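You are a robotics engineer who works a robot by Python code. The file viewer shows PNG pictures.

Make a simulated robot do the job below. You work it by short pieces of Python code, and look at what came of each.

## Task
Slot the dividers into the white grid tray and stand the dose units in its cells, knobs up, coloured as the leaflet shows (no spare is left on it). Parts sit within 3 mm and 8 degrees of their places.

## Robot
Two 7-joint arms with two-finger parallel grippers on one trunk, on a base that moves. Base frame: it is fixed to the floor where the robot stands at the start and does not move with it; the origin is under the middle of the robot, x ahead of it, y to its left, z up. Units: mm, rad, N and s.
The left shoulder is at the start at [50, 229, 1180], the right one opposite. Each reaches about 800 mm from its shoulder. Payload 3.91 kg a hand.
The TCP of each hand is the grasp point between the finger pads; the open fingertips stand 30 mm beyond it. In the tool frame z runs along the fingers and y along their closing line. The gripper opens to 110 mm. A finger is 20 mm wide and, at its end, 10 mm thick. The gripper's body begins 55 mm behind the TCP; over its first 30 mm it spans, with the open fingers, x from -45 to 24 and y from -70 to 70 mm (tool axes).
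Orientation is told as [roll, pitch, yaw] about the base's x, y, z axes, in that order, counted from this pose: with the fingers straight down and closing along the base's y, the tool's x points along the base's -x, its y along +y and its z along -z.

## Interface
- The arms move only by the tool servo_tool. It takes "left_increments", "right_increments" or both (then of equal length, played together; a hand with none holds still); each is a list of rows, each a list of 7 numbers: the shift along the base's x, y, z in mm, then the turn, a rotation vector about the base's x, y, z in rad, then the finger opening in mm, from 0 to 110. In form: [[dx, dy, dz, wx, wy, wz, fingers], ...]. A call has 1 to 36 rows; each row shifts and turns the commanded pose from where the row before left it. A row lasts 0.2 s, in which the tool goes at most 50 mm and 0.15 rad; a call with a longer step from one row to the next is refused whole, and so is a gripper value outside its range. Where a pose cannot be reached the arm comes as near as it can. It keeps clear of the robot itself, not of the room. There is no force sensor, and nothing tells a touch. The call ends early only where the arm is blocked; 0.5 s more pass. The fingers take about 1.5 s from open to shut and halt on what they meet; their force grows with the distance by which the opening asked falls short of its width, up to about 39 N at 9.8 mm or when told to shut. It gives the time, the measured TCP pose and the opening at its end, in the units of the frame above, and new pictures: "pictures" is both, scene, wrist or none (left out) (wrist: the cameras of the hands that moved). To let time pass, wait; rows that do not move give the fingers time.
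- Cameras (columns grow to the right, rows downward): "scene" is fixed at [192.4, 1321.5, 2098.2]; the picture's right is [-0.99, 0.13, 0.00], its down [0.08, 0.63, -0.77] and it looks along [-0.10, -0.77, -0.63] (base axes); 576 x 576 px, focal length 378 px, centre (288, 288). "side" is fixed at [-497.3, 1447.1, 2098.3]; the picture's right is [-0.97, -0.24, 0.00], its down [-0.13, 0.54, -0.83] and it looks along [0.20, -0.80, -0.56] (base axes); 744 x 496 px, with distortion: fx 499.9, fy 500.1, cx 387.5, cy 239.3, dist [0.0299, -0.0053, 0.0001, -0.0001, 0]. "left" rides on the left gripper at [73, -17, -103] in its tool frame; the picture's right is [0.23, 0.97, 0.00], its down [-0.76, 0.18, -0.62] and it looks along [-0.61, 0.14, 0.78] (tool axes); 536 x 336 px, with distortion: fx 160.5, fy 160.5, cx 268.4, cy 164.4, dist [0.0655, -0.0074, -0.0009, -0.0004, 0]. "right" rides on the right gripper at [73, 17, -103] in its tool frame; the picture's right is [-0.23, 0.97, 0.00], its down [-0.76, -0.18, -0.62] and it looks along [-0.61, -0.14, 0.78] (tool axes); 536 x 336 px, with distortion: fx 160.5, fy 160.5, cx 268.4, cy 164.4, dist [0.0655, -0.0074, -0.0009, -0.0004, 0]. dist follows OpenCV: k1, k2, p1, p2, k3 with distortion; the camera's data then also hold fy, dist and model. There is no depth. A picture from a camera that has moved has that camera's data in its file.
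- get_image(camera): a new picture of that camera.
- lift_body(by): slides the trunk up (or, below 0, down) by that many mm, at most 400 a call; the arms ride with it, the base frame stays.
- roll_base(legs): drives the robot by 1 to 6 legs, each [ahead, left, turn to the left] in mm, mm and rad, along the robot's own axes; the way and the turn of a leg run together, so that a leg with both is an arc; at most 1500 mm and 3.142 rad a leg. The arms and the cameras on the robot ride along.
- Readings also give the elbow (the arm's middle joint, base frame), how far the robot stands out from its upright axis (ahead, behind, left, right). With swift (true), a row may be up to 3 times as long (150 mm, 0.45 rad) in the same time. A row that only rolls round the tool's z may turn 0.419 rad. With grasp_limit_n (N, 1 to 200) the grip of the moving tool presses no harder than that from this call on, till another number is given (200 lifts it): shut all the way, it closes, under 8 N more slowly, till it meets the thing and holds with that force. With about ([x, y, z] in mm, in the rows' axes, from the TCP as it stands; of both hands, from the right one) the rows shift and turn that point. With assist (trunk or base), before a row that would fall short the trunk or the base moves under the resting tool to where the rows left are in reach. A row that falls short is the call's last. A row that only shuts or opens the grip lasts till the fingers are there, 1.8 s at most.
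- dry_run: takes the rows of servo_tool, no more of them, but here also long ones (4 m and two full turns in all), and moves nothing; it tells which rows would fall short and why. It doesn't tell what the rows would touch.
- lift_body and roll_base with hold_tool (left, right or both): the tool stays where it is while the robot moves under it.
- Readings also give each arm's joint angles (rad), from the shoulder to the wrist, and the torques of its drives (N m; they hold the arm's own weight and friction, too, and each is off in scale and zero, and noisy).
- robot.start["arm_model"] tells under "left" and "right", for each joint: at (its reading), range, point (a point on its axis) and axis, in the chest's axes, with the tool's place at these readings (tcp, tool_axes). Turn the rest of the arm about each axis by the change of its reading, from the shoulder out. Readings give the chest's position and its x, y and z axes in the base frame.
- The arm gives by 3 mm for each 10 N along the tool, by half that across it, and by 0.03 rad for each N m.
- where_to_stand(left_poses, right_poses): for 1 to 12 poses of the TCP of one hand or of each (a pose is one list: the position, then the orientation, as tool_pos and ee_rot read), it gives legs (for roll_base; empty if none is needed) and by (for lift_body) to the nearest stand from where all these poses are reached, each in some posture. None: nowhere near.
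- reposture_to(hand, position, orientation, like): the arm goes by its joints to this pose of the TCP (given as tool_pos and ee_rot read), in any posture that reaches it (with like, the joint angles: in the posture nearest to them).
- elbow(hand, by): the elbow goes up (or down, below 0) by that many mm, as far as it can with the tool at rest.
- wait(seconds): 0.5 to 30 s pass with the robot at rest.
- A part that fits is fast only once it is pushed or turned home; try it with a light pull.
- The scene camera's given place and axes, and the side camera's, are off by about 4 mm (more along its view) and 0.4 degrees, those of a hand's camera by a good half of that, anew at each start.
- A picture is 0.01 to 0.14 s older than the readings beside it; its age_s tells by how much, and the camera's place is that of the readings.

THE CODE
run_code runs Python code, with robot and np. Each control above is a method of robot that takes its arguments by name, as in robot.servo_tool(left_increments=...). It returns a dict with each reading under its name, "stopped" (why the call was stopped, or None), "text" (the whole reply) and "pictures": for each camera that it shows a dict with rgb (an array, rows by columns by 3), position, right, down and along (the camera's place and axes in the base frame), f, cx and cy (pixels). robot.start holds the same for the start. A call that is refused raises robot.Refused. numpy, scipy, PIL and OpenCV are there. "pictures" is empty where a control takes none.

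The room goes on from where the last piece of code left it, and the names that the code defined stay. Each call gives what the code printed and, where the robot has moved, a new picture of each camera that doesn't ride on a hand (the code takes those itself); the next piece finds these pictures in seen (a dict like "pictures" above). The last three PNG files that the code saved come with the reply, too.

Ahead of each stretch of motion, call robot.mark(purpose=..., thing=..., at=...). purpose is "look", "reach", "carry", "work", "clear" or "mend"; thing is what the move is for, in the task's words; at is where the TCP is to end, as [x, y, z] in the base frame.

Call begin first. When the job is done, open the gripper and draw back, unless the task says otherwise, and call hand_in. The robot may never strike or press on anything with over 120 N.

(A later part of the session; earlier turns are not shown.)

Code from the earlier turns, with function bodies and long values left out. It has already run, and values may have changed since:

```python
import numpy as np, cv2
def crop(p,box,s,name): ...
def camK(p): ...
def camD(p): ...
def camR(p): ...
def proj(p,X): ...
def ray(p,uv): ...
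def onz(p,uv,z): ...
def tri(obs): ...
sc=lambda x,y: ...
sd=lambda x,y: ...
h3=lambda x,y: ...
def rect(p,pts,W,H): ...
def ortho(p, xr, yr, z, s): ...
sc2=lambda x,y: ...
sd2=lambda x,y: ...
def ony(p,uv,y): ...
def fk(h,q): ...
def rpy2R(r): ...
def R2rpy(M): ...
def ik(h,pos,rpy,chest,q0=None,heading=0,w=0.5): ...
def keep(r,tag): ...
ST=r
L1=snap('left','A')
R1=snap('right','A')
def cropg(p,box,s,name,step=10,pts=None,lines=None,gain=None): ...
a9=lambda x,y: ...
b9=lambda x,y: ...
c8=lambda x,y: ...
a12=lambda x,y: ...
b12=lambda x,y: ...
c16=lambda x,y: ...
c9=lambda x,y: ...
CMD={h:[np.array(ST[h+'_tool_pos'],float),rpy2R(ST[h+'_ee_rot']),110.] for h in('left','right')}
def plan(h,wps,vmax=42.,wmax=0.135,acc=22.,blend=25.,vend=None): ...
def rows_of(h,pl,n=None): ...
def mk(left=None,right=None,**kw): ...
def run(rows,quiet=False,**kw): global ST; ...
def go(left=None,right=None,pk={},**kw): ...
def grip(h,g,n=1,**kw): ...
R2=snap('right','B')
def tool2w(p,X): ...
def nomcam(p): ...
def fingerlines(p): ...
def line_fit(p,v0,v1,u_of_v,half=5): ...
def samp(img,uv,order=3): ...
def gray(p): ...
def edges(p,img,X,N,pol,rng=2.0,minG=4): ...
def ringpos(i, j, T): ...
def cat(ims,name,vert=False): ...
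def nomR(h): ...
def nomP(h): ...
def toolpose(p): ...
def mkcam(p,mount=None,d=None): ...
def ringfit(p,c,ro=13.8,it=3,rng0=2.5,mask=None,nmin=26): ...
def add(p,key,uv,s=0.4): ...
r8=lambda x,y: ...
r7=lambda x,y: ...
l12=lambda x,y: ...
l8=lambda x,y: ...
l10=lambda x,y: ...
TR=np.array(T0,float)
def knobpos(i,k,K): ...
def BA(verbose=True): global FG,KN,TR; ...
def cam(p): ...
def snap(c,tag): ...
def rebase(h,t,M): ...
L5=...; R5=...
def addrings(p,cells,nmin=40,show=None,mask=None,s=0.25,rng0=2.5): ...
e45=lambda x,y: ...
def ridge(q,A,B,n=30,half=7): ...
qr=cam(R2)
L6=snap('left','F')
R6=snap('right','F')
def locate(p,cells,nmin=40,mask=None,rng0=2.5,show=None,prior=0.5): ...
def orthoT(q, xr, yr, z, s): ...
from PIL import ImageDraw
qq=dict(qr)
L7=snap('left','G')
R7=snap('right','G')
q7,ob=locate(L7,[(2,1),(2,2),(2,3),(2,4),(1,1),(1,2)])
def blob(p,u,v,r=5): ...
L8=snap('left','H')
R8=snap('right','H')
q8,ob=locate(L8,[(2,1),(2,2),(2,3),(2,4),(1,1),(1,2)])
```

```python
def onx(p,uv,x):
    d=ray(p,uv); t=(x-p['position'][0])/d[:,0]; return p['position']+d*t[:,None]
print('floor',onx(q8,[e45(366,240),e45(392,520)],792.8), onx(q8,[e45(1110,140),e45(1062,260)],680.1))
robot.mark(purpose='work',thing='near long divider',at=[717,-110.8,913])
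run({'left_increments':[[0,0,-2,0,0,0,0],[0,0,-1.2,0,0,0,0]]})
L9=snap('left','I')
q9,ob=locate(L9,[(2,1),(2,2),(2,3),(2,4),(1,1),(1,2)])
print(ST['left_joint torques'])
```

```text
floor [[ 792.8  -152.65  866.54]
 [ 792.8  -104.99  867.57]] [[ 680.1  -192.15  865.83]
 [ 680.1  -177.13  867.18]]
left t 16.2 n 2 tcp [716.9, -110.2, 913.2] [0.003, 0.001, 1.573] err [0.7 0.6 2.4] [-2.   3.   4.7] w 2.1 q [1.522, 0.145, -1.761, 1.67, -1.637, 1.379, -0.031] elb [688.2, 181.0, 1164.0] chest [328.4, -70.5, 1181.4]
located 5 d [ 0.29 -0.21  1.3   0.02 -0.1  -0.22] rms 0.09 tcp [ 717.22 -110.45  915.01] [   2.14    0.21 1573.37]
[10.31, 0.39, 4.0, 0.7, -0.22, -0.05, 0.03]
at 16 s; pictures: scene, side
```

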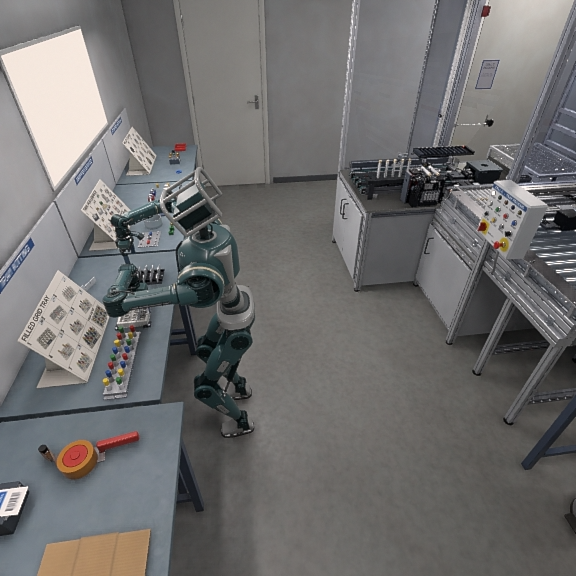

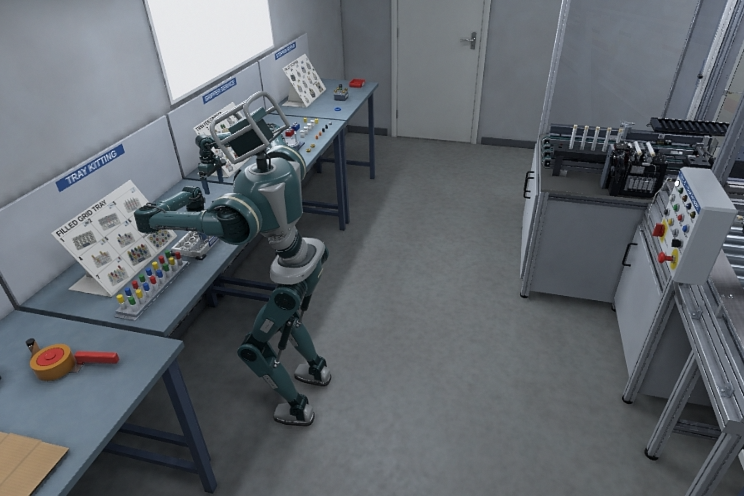

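```python
q=cam(R1); E=onz(q,[c8(808,1163),c8(1288,1199)],891.5); print(E,np.linalg.norm(E[1]-E[0]),E.mean(0),np.arctan2(*(E[1]-E[0])[1::-1]))
print(onz(cam(L1),[l8(522,1122),l8(700,1183)],891.5), onz(q,[c8(1024,1198),c8(1080,1203)],903.5))
far=E.mean(0); ang=np.arctan2(*(E[1]-E[0])[1::-1])
for ch in ([400,-70,1180],[410,-70,1140],[420,-70,1180],[410,-70,1120]):
    ch=np.array(ch,float); print(ch)
    for h,pos,yaw in [('right',[far[0],far[1],910],ang-np.pi),('right',[far[0],far[1],980],ang-np.pi),('right',[755,-110,915],-1.57),('right',[666,-384,920],-1.57),('right',[666,-384,980],-1.57),('right',[736,-53,915],0),('right',[736,-167,915],0),('left',[713,190,950],0),('left',[713,190,1030],0),('left',[774,-186,950],0),('left',[698,-34,950],0),('left',[759,348,950],0)]:
        print(h,pos,round(yaw,2),*ik(h,pos,[0,0,yaw],ch,q0=ST[h+'_joint angles']))
```

```text
[[ 994.91 -388.86  891.5 ]
 [1062.3  -200.61  891.5 ]] 199.944938646949 [1028.6  -294.73  891.5 ] 1.2270400040503417
[[ 994.51 -389.4   891.5 ]
 [1008.6  -346.85  891.5 ]] [[1023.46 -304.6   903.5 ]
 [1031.69 -283.14  903.5 ]]
[ 400.  -70. 1180.]
right [np.float64(1028.604116467537), np.float64(-294.73448059071893), 910] -1.91 [ 1.45  0.35 -1.62  0.73 -1.58  1.43 -0.84] 0.0028596662259960386 [ 745.73 -386.78 1143.58]
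right [np.float64(1028.604116467537), np.float64(-294.73448059071893), 980] -1.91 [ 1.57  0.38 -1.61  0.79 -1.54  1.54 -0.82] 0.0025501741515538516 [ 745.36 -395.17 1178.58]
right [755, -110, 915] -1.57 [ 1.31  0.43 -1.55  1.99 -1.83  1.59 -0.02] 0.0032776869862104624 [ 730.31 -409.58 1104.62]
right [666, -384, 920] -1.57 [ 1.45  1.55 -1.77  2.46 -1.82  1.38 -0.64] 0.0031295517717044898 [ 476.15 -608.44 1172.96]
right [666, -384, 980] -1.57 [ 1.29  1.57 -1.34  2.46 -1.59  1.55 -0.67] 7.24760533666179 [ 471.18 -608.89 1178.78]
right [736, -53, 915] 0 [ 1.4   0.24 -1.66  1.91 -1.77  1.51 -1.45] 0.0015259392537818313 [ 751.39 -352.47 1127.16]
right [736, -167, 915] 0 [ 1.4   0.63 -1.66  2.16 -1.79  1.49 -1.6 ] 0.0014378643816892827 [ 708.43 -465.03 1133.82]
left [713, 190, 950] 0 [ 1.64  1.26 -1.81  2.37 -1.68  1.43 -2.03] 0.003920025565302761 [ 564.6   447.74 1183.49]
left [713, 190, 1030] 0 [ 1.71  1.26 -1.56  2.37 -1.44  1.64 -2.03] 0.0037716603313102514 [ 561.53  448.51 1196.08]
left [774, -186, 950] 0 [ 1.56 -0.09 -1.69  1.49 -1.57  1.45 -1.56] 0.0023616110021601497 [ 757.07  112.04 1175.52]
left [698, -34, 950] 0 [ 1.63  0.39 -1.77  2.18 -1.63  1.39 -1.35] 0.0019023443115363384 [ 744.1   258.01 1194.68]
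left [759, 348, 950] 0 [ 1.59  1.52 -1.72  2.   -1.63  1.45 -2.66] 0.004060471834527483 [ 485.86  467.58 1177.58]
[ 410.  -70. 1140.]
right [np.float64(1028.604116467537), np.float64(-294.73448059071893), 910] -1.91 [ 1.52  0.42 -1.62  0.87 -1.56  1.49 -0.78] 0.0021734080289181274 [ 750.78 -407.07 1124.11]
right [np.float64(1028.604116467537), np.float64(-294.73448059071893), 980] -1.91 [ 1.64  0.42 -1.6   0.88 -1.52  1.61 -0.77] 0.0021707299843276595 [ 750.3  -407.9  1158.71]
right [755, -110, 915] -1.57 [ 1.45  0.43 -1.57  2.05 -1.69  1.58  0.04] 0.0034056526527495162 [ 747.78 -410.5  1104.83]
right [666, -384, 920] -1.57 [ 1.05  1.58 -1.2   2.46 -1.66  1.48 -0.69] 13.590561080494535 [ 477.1  -609.15 1138.71]
right [666, -384, 980] -1.57 [ 1.24  1.58 -1.1   2.46 -1.44  1.66 -0.68] 13.604014135456566 [ 476.73 -609.14 1143.88]
right [736, -53, 915] 0 [ 1.5   0.24 -1.62  1.97 -1.66  1.54 -1.41] 0.001553681318801768 [ 765.17 -352.03 1116.7 ]
right [736, -167, 915] 0 [ 1.5   0.64 -1.62  2.22 -1.68  1.53 -1.56] 0.001439372570984213 [ 720.5  -466.94 1119.47]
left [713, 190, 950] 0 [ 1.67  1.29 -1.68  2.41 -1.56  1.54 -2.02] 0.00399209740569829 [ 564.78  451.34 1148.69]
left [713, 190, 1030] 0 [ 1.75  1.26 -1.43  2.37 -1.31  1.75 -2.01] 0.003740707639062992 [ 570.59  448.43 1162.71]
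left [774, -186, 950] 0 [ 1.62 -0.08 -1.62  1.54 -1.52  1.52 -1.53] 0.00222124838483367 [ 767.16  114.27 1152.99]
left [698, -34, 950] 0 [ 1.66  0.4  -1.65  2.22 -1.53  1.49 -1.32] 0.0018667832439728449 [ 752.61  260.72 1163.39]
left [759, 348, 950] 0 [ 1.64  1.56 -1.64  2.04 -1.57  1.57 -2.66] 0.004033972255708522 [ 483.8   468.76 1140.26]
[ 420.  -70. 1180.]
right [np.float64(1028.604116467537), np.float64(-294.73448059071893), 910] -1.91 [ 1.45  0.44 -1.62  0.92 -1.6   1.42 -0.75] 0.002040264163792006 [ 756.3  -414.14 1144.51]
right [np.float64(1028.604116467537), np.float64(-294.73448059071893), 980] -1.91 [ 1.57  0.47 -1.61  0.97 -1.55  1.54 -0.73] 0.0019309164604548465 [ 755.78 -420.7  1179.3 ]
right [755, -110, 915] -1.57 [ 1.28  0.43 -1.54  2.05 -1.84  1.61  0.04] 0.003433494846661072 [ 748.11 -410.43 1098.01]
right [666, -384, 920] -1.57 [ 0.92  1.58 -1.25  2.46 -1.81  1.36 -0.66] 13.774129154049897 [ 486.28 -609.16 1175.39]
right [666, -384, 980] -1.57 [ 0.94  1.61 -1.    2.46 -1.56  1.53 -0.71] 22.844734479884952 [ 480.92 -609.38 1185.42]
right [736, -53, 915] 0 [ 1.39  0.23 -1.66  1.97 -1.78  1.52 -1.39] 0.0016637902311416612 [ 770.93 -351.08 1123.31]
right [736, -167, 915] 0 [ 1.39  0.63 -1.66  2.22 -1.81  1.5  -1.54] 0.001601991038452483 [ 726.86 -466.47 1130.38]
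left [713, 190, 950] 0 [ 1.64  1.3  -1.82  2.44 -1.7   1.44 -2.  ] 0.00417272032498633 [ 572.34  452.33 1181.76]
left [713, 190, 1030] 0 [ 1.72  1.31 -1.55  2.44 -1.42  1.64 -2.  ] 0.004022832700212851 [ 569.51  452.92 1194.93]
left [774, -186, 950] 0 [ 1.57 -0.09 -1.69  1.56 -1.57  1.45 -1.49] 0.002159884214487324 [ 777.13  112.37 1176.63]
left [698, -34, 950] 0 [ 1.64  0.37 -1.78  2.24 -1.64  1.39 -1.27] 0.0018441563782085708 [ 765.49  253.58 1195.98]
left [759, 348, 950] 0 [ 1.57  1.58 -1.71  2.06 -1.64  1.45 -2.66] 0.004204940538580097 [ 486.54  469.22 1177.27]
[ 410.  -70. 1120.]
right [np.float64(1028.604116467537), np.float64(-294.73448059071893), 910] -1.91 [ 1.55  0.42 -1.61  0.88 -1.55  1.52 -0.77] 0.002145303754048953 [ 750.64 -408.44 1114.04]
right [np.float64(1028.604116467537), np.float64(-294.73448059071893), 980] -1.91 [ 1.67  0.42 -1.6   0.86 -1.51  1.64 -0.78] 0.0022233732335912096 [ 750.17 -406.1  1148.53]
right [755, -110, 915] -1.57 [ 1.53  0.43 -1.58  2.05 -1.62  1.56  0.05] 0.0034103742674106135 [ 749.67 -410.52 1108.19]
right [666, -384, 920] -1.57 [ 1.08  1.58 -1.13  2.46 -1.58  1.54 -0.69] 15.073339371585815 [ 476.2  -609.2  1121.04]
right [666, -384, 980] -1.57 [ 1.37  1.57 -1.13  2.46 -1.37  1.72 -0.67] 10.661038007815355 [ 478.38 -609.04 1124.89]
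right [736, -53, 915] 0 [ 1.55  0.24 -1.6   1.97 -1.6   1.55 -1.4 ] 0.001531065538016995 [ 765.97 -352.08 1112.94]
right [736, -167, 915] 0 [ 1.55  0.64 -1.6   2.22 -1.61  1.55 -1.55] 0.0014007050797630379 [ 721.06 -467.19 1113.55]
left [713, 190, 950] 0 [ 1.69  1.29 -1.62  2.41 -1.5   1.59 -2.02] 0.003948377070060511 [ 564.62  451.28 1132.03]
left [713, 190, 1030] 0 [ 1.76  1.25 -1.37  2.34 -1.25  1.8  -2.  ] 0.0036509103466538144 [ 574.7   446.51 1146.35]
left [774, -186, 950] 0 [ 1.64 -0.08 -1.58  1.53 -1.5   1.56 -1.53] 0.002219316592757523 [ 766.73  114.53 1141.34]
left [698, -34, 950] 0 [ 1.66  0.4  -1.58  2.22 -1.49  1.54 -1.32] 0.0018578845445803417 [ 751.94  261.68 1147.33]
left [759, 348, 950] 0 [ 1.68  1.56 -1.61  2.04 -1.54  1.63 -2.66] 0.003983194372425298 [ 484.38  468.71 1121.8 ]
at 16 s; pictures: none, as the robot has not moved
```

```python
robot.mark(purpose='clear',thing='near long divider',at=[696,124,1000])
run({'left_increments':[[0,0,2.5,0,0,0,7],[0,0,0,0,0,0,14]]},quiet=True)
p=CMD['left'][0]
go(left=[dict(p=p+[0,0,85],g=16,b=45),dict(p=[696,124,1000],rpy=[0,0,0],g=30)])
robot.mark(purpose='reach',thing='far long divider',at=[1029,-295,910])
old={h:np.array(ST[h+'_tool_pos']) for h in CMD}; oc=np.array(ST['chest position']); print(ST['robot x, y, heading'],ST['chest axes'])
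ST=robot.roll_base(legs=[[65,25,0]]); print(ST['text'])
for h in CMD: print(np.array(ST[h+'_tool_pos'])-old[h])
print(np.array(ST['chest position'])-oc)
L10=snap('left','J');R10=snap('right','J')
cropg(L10,(0,0,536,240),3,'a.png',step=50); cropg(R10,(0,0,536,240),3,'b.png',step=50)
```

```text
left t 20.7 n 16 tcp [697.0, 125.0, 1000.0] [0.0, -0.002, 0.005] err [1. 1. 0.] [ 0. -2.  5.] w 30.2 q [1.665, 0.951, -1.651, 2.168, -1.529, 1.538, -1.923] elb [573.6, 399.9, 1199.1] chest [328.7, -69.4, 1182.2]
[328.4, -77.2, 0.002] [[1.0, 0.0, 0.0], [0.0, 1.0, -0.0001], [0.0, 0.0001, 1.0]]
time_s: 22.0
left_tool_pos: [761.8, 152.1, 998.9]
left_ee_rot: [0.0, 0.0, 0.005]
left_grip_width: 30.2
left_joint angles: [1.665, 0.949, -1.651, 2.168, -1.529, 1.538, -1.922]
left_joint torques: [10.32, 0.2, 5.98, 0.42, 0.0, 0.01, 0.01]
left_elbow: [639.5, 423.2, 1201.9]
right_tool_pos: [827.2, -311.0, 1038.7]
right_ee_rot: [0.0, -0.001, -0.001]
right_grip_width: 110.2
right_joint angles: [1.669, 1.014, -1.543, 1.887, -1.487, 1.66, -2.264]
right_joint torques: [10.94, -0.06, 5.85, -0.9, -0.02, -0.06, -0.05]
right_elbow: [623.4, -525.8, 1200.8]
trunk travel left (down, up): [-403.0, 100.0]
robot x, y, heading: [393.8, -45.0, -0.002]
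stands out: [484.0, 295.0, 530.0, 544.0]
chest position: [391.3, -44.8, 1182.1]
chest axes: [[1.0, 0.0001, -0.0004], [-0.0001, 1.0, -0.0002], [0.0004, 0.0002, 1.0]]
[64.8 27.1 -1.1]
[63.3 23.9 -0.4]
[62.6 24.6 -0.1]
at 22 s; pictures: scene, side, a.png, b.png
```

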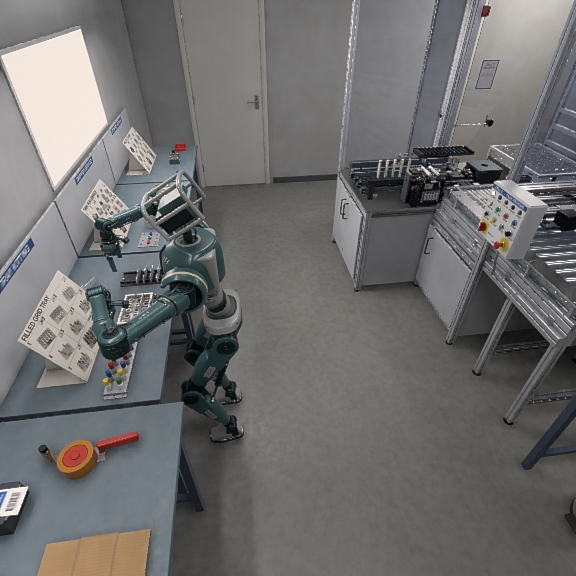

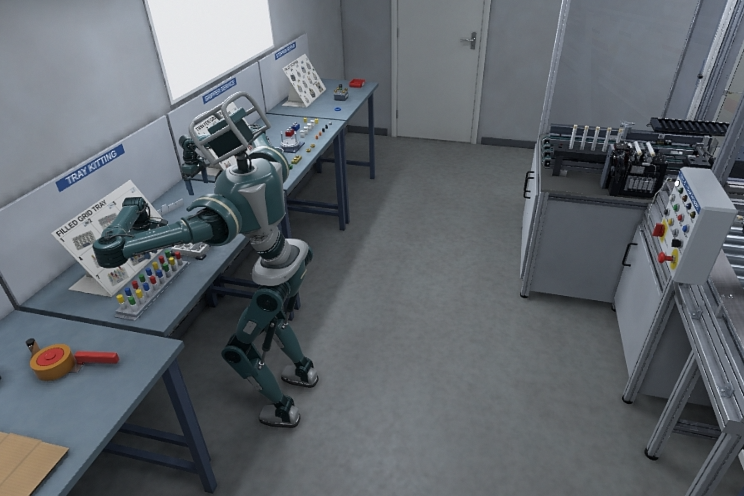

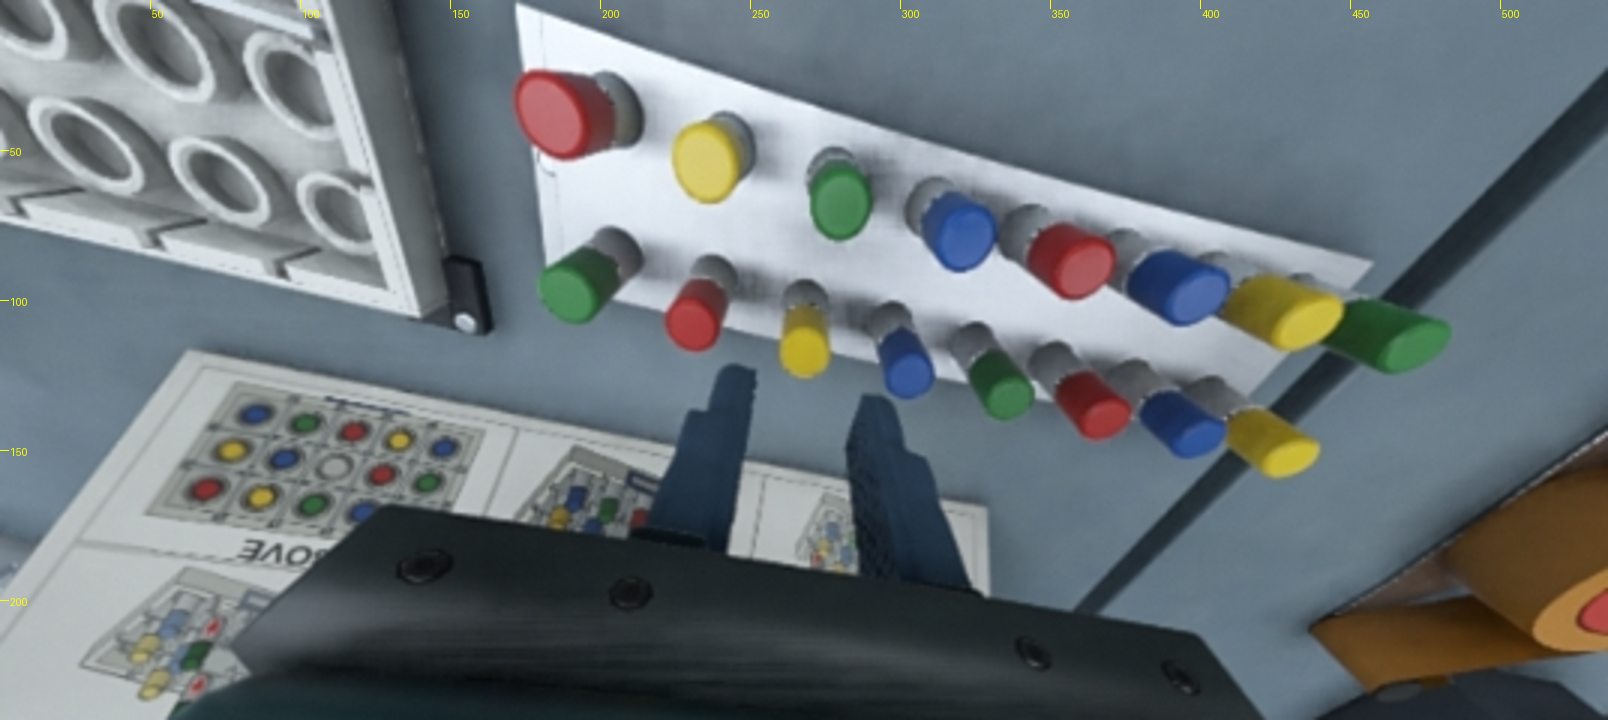

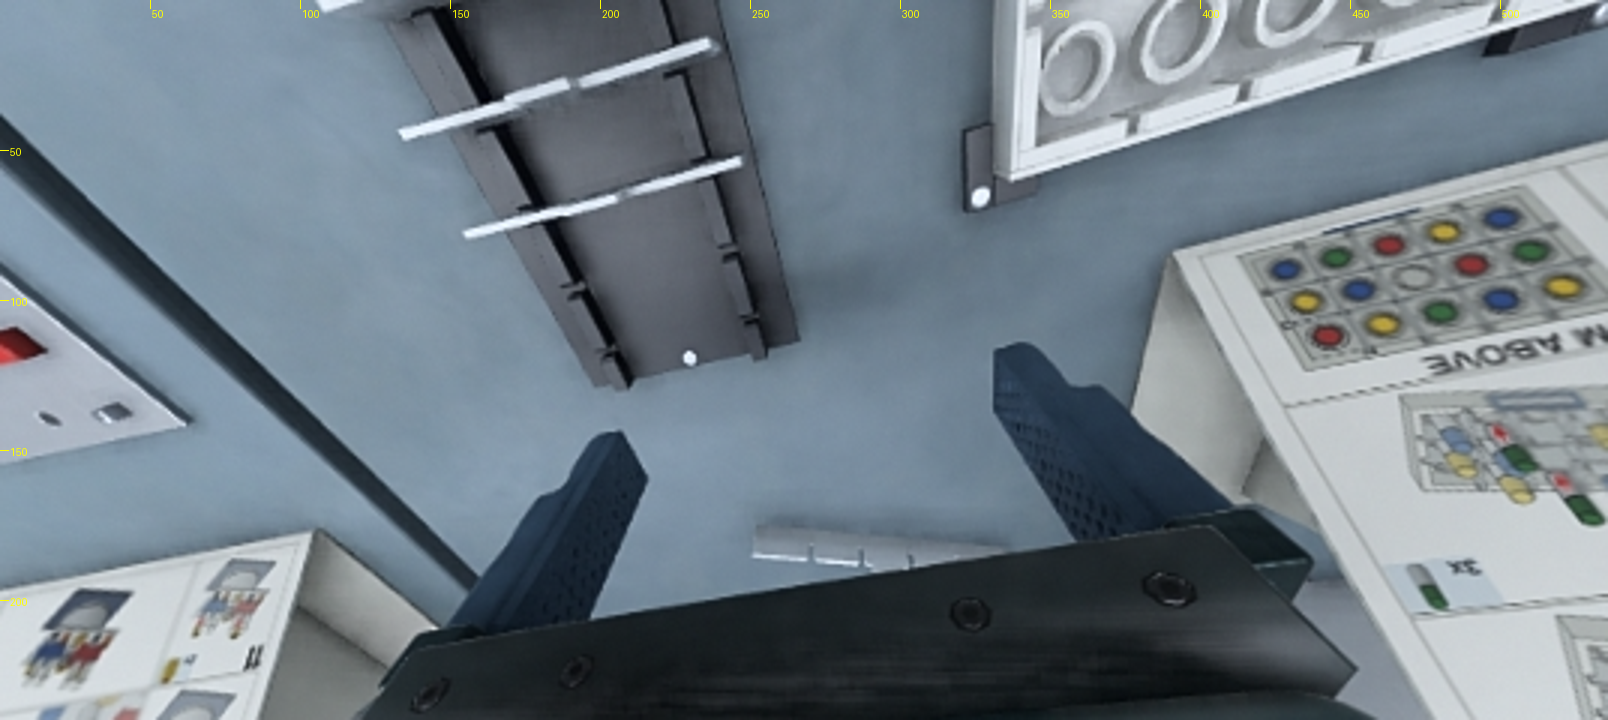

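```python
sh=np.array([63.4,25.0,0])
for h in CMD: CMD[h][0]=CMD[h][0]+sh
ql,ob=locate(L10,[(2,2),(2,3),(1,3),(1,4),(2,4)],nmin=48); print(CMD['left'][0])
qr10,ob=locate(R10,[(2,0),(2,1),(2,2)],nmin=48); print(CMD['right'][0])
print('leaflet corner',onz(qr10,h3(1174,252),861),'edge',ony(qr10,h3(1430,715),-140))
print('far div',onz(qr10,[h3(752,556),h3(811,561)],891.5))
rows=mk(right=[dict(p=[1028.5,-294.7,972],rpy=[0,0,ang-np.pi],g=22)])
d=robot.dry_run(**rows)['text'];print(d)
if 'every row' in d:
    robot.mark(purpose='reach',thing='far long divider',at=[1028.5,-294.7,910])
    run(rows); R11=snap('right','K'); q=cam(R11)
    cropg(R11,(100,0,436,200),4.5,'b.png',step=20,pts=proj(q,np.linspace(E[0],E[1],11)))
```

```text
located 3 d [-0.11 -1.04  0.58 -0.44  0.02 -0.11] rms 0.04 tcp [ 761.76  149.03 1000.64] [-0.12 -0.23  5.5 ]
[ 759.4  149.  1000. ]
located 1 d [-0.09  0.19  0.07  0.1   0.05  0.  ] rms 0.02 tcp [ 827.4  -310.04 1038.71] [-0.55 -0.88  0.07]
[ 827.58 -309.63 1039.46]
leaflet corner [[ 860.13 -123.44  861.  ]] edge [[ 949.17 -140.   1055.57]]
far div [[ 994.17 -388.7   891.5 ]
 [1009.32 -347.96  891.5 ]]
every row is in reach
right t 26.3 n 17 tcp [1029.1, -297.6, 972.7] [0.004, 0.0, -1.911] err [ 0.6 -2.9  0.7] [-1.34 -3.77  3.55] w 22.3 q [1.546, 0.377, -1.602, 0.691, -1.557, 1.524, -0.915] elb [732.3, -371.3, 1176.4] chest [392.0, -46.3, 1181.4]
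at 26 s; pictures: scene, side, b.png
```

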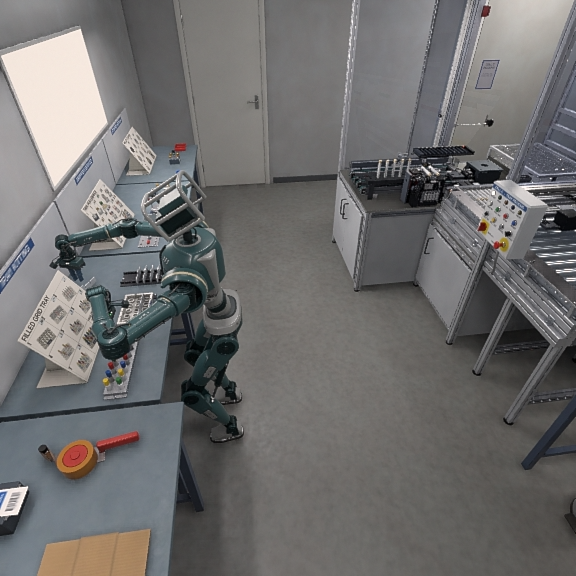

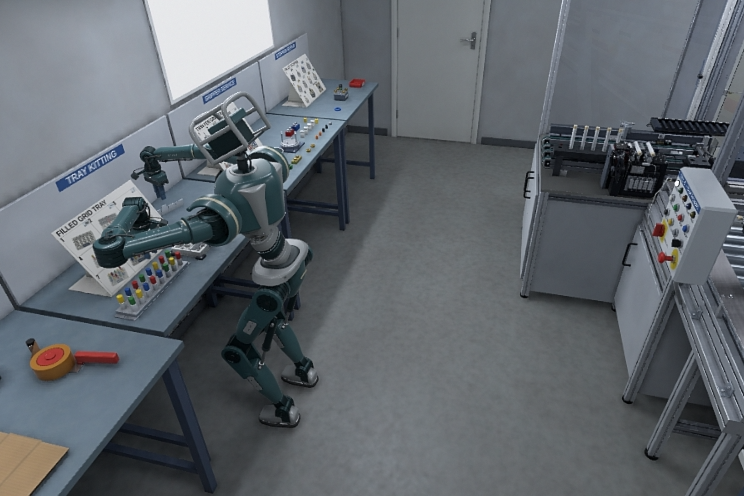

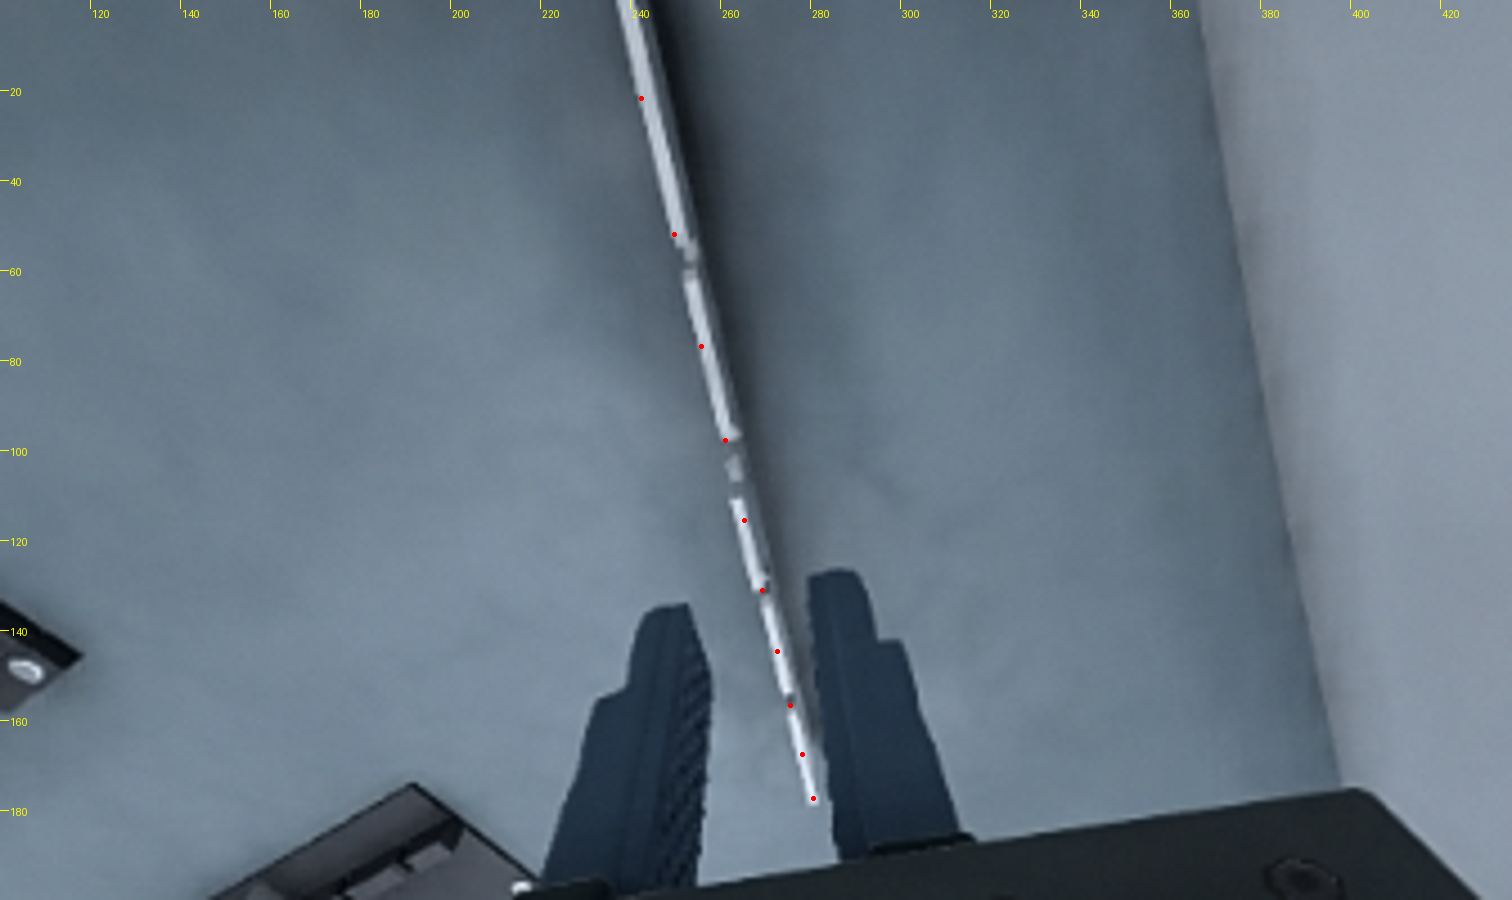

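```python
q=cam(R11); print(q['tcp'],q['rpy'])
u=np.array([np.cos(ang),np.sin(ang),0]); nrm=np.array([np.sin(ang),-np.cos(ang),0])
C,w=ridge(q,far+u*85,far-u*95,n=60); s=(C-far)@u; t=(C-far)@nrm; m=(np.abs(w-3.2)<0.9)&(np.abs(s)>24)&(np.abs(np.abs(s)-57)>6); pf=np.polyfit(s[m],t[m],1); print(pf*[1000,1],m.sum())
print('along',(onz(q,[e45(687,262),e45(791,700),e45(813,804)],891.5)-far)@u,(onz(q,[e45(737,498),e45(760,592)],903.5)-far)@u)
tgt=far+nrm*pf[1]-u*0.8; tgt[2]=910; yawf=ang-np.pi-pf[0]; print(tgt,yawf)
go(right=[dict(p=tgt+[0,0.7,35],rpy=[0,0,yawf],g=18,b=10),dict(p=tgt+[0,0.7,0],g=16,v=20)])
R12=snap('right','L'); q=cam(R12); print(q['tcp'],q['rpy'])
def ruler(im,xr,s):
    d=ImageDraw.Draw(im)
    for x in range(xr[0],xr[1],5): d.line([((x-xr[0])*s,0),((x-xr[0])*s,20)],fill=(255,0,0)); d.text(((x-xr[0])*s+2,20),str(x),fill=(255,0,0))
    d.line([(0,im.height/2),(30,im.height/2)],fill=(255,0,0)); d.line([(im.width-30,im.height/2),(im.width,im.height/2)],fill=(255,0,0)); return im
def inhand(q,z,x0=24,x1=84):
    C,w=ridge(q,q['tcp']+q['M']@[x1,0,z],q['tcp']+q['M']@[x0,0,z]); Ct=(C-q['tcp'])@q['M']; m=np.abs(w-3)<.5
    return np.polyfit(Ct[m,0],Ct[m,1],1)*[1000,1],np.median(w),m.sum()
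print(inhand(q,q['tcp'][2]-891.5))
cat([ruler(orthoT(q,(0,90),(-8,8),q['tcp'][2]-891.5,16),(0,90),16),cropg(R12,(200,90,340,200),6,None)],'a.png',True)
```

```text
[1029.44 -298.41  972.75] [ 0.   -0.   -1.91]
[10.02  0.52] 34
along [  55.22  -57.83 -102.61] [ 10.38 -14.32]
[1028.82 -295.66  910.  ] -1.924575541434736
right t 27.6 n 4 tcp [1030.8, -295.0, 909.1] [0.003, 0.0, -1.923] err [ 1.98 -0.04 -0.9 ] [-1.04 -2.82  1.58] w 15.7 q [1.443, 0.337, -1.614, 0.616, -1.574, 1.422, -0.937] elb [742.8, -357.6, 1142.1] chest [392.0, -46.2, 1181.4]
[1029.9  -295.15  908.74] [ 0.   -0.   -1.92]
(array([ 6.23, -1.17]), np.float64(2.920615946213151), np.int64(29))
at 28 s; pictures: scene, side, a.png
```

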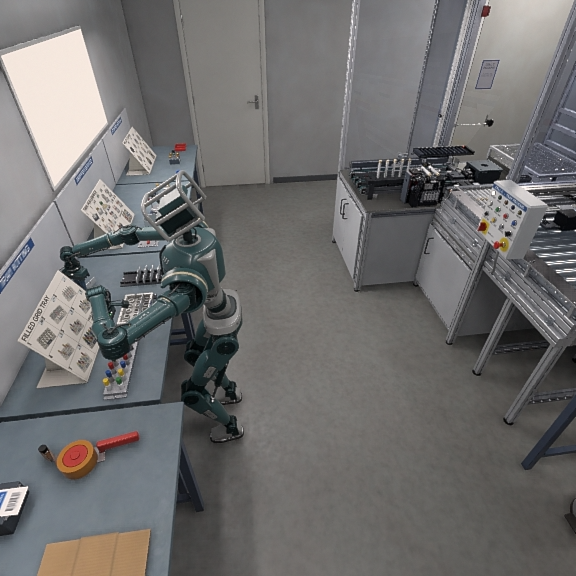

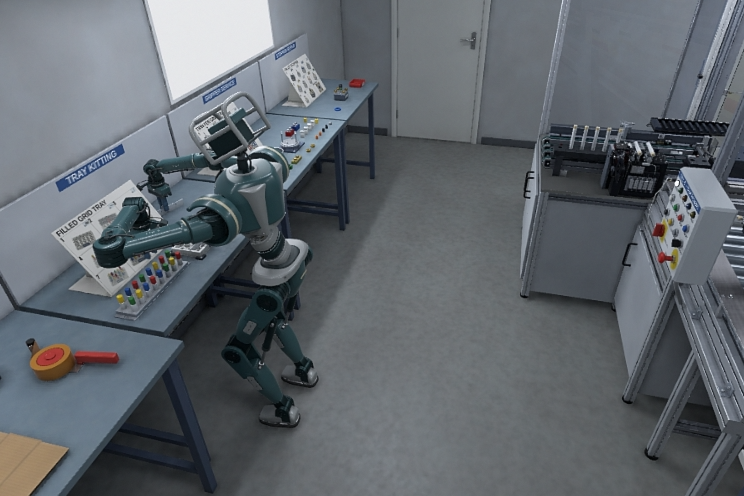

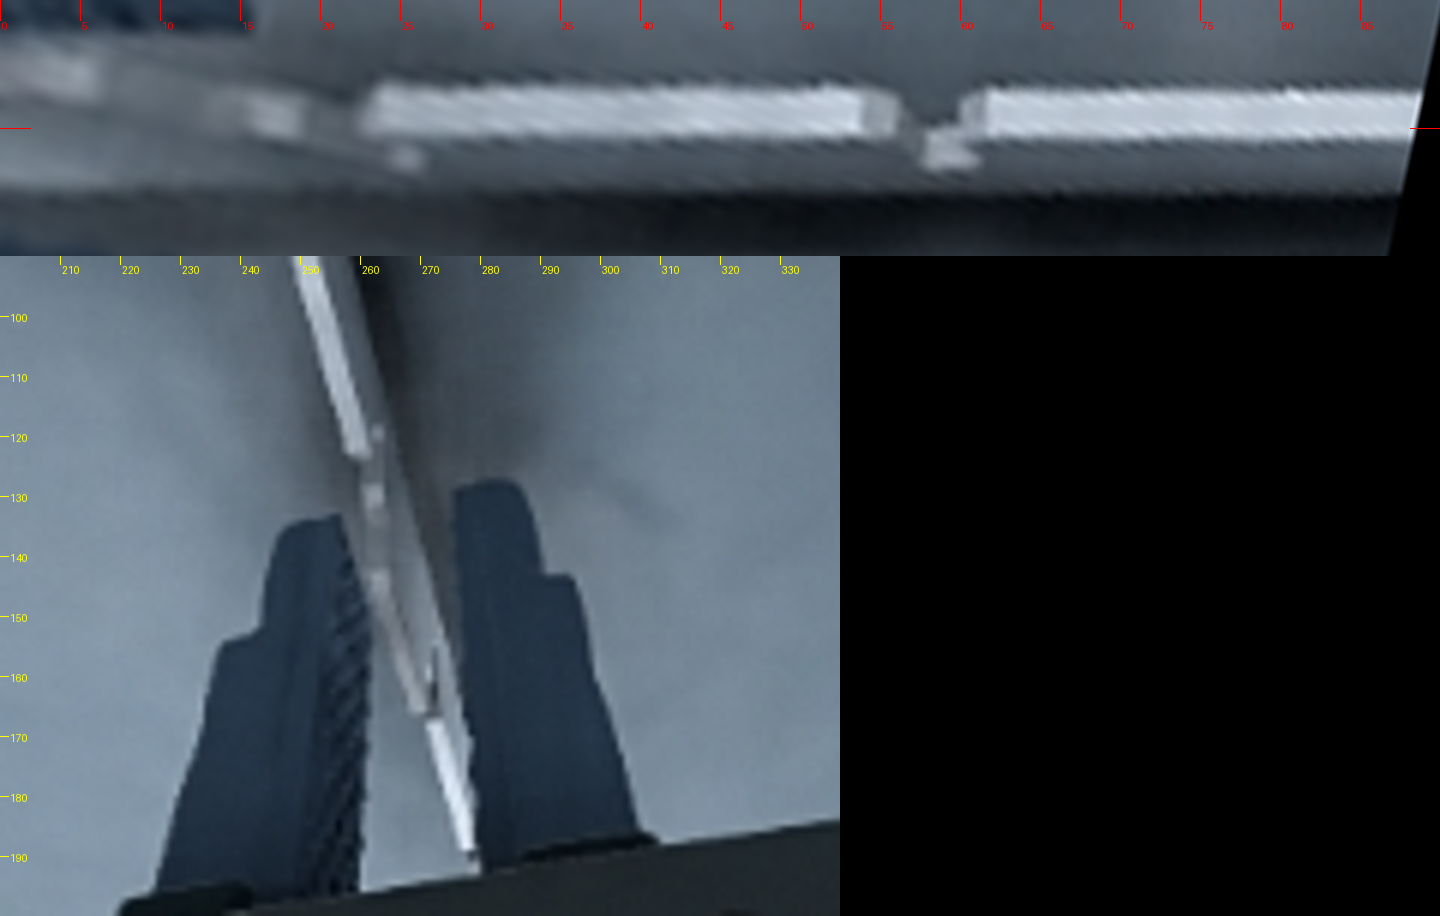

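```python
dv_=q['M']@[0,-1.0,0]
run({'right_increments':[[dv_[0],dv_[1],0,0,0,0.003,9],[0,0,0,0,0,0,0]]})
R13=snap('right','M'); q=cam(R13); print(q['tcp'],q['rpy']*1000, inhand(q,q['tcp'][2]-891.5))
p=CMD['right'][0]
rows=mk(right=[dict(p=p+[0,0,80],g=0,b=35),dict(p=[830,-275,995],rpy=[0,-0.01,-np.pi/2-0.05],b=80),dict(p=[755.7,-111.5,990],rpy=[0,-0.025,-np.pi/2],b=25),dict(p=[755.7,-111.5,949],v=20)])
d=robot.dry_run(**rows)['text'];print(d)
if 'every row' in d:
    robot.mark(purpose='carry',thing='far long divider',at=[755.7,-111,912])
    run(rows)
    R14=snap('right','N');L14=snap('left','N')
    cropg(R14,(100,0,436,200),4.5,'b.png',step=20); cropg(L14,(0,0,170,130),8,'c.png')
    cat([ruler(orthoT(x,(0,90),(-8,8),17.4,16),(0,90),16) for x in (q,cam(R14))],'a.png',True)
```

```text
right t 28.1 n 2 tcp [1028.3, -294.4, 910.4] [0.003, -0.002, -1.923] err [0.42 0.22 0.4 ] [-2.91 -2.13 -1.42] w 2.5 q [1.445, 0.346, -1.614, 0.632, -1.574, 1.422, -0.93] elb [738.6, -362.0, 1141.7] chest [392.0, -46.2, 1181.4]
[1028.07 -295.33  910.17] [    2.8     -2.55 -1923.07] (array([ 2.6 , -0.02]), np.float64(2.950613804395072), np.int64(28))
every row is in reach
right t 31.4 n 14 tcp [755.1, -112.6, 947.9] [0.001, -0.023, -1.57] err [-0.6 -1.1 -1.1] [ 2.   -1.    0.82] w 2.0 q [1.506, 0.499, -1.663, 2.021, -1.677, 1.508, -0.044] elb [723.2, -407.0, 1162.0] chest [391.7, -45.6, 1184.4]
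at 31 s; pictures: scene, side, b.png, c.png, a.png
```

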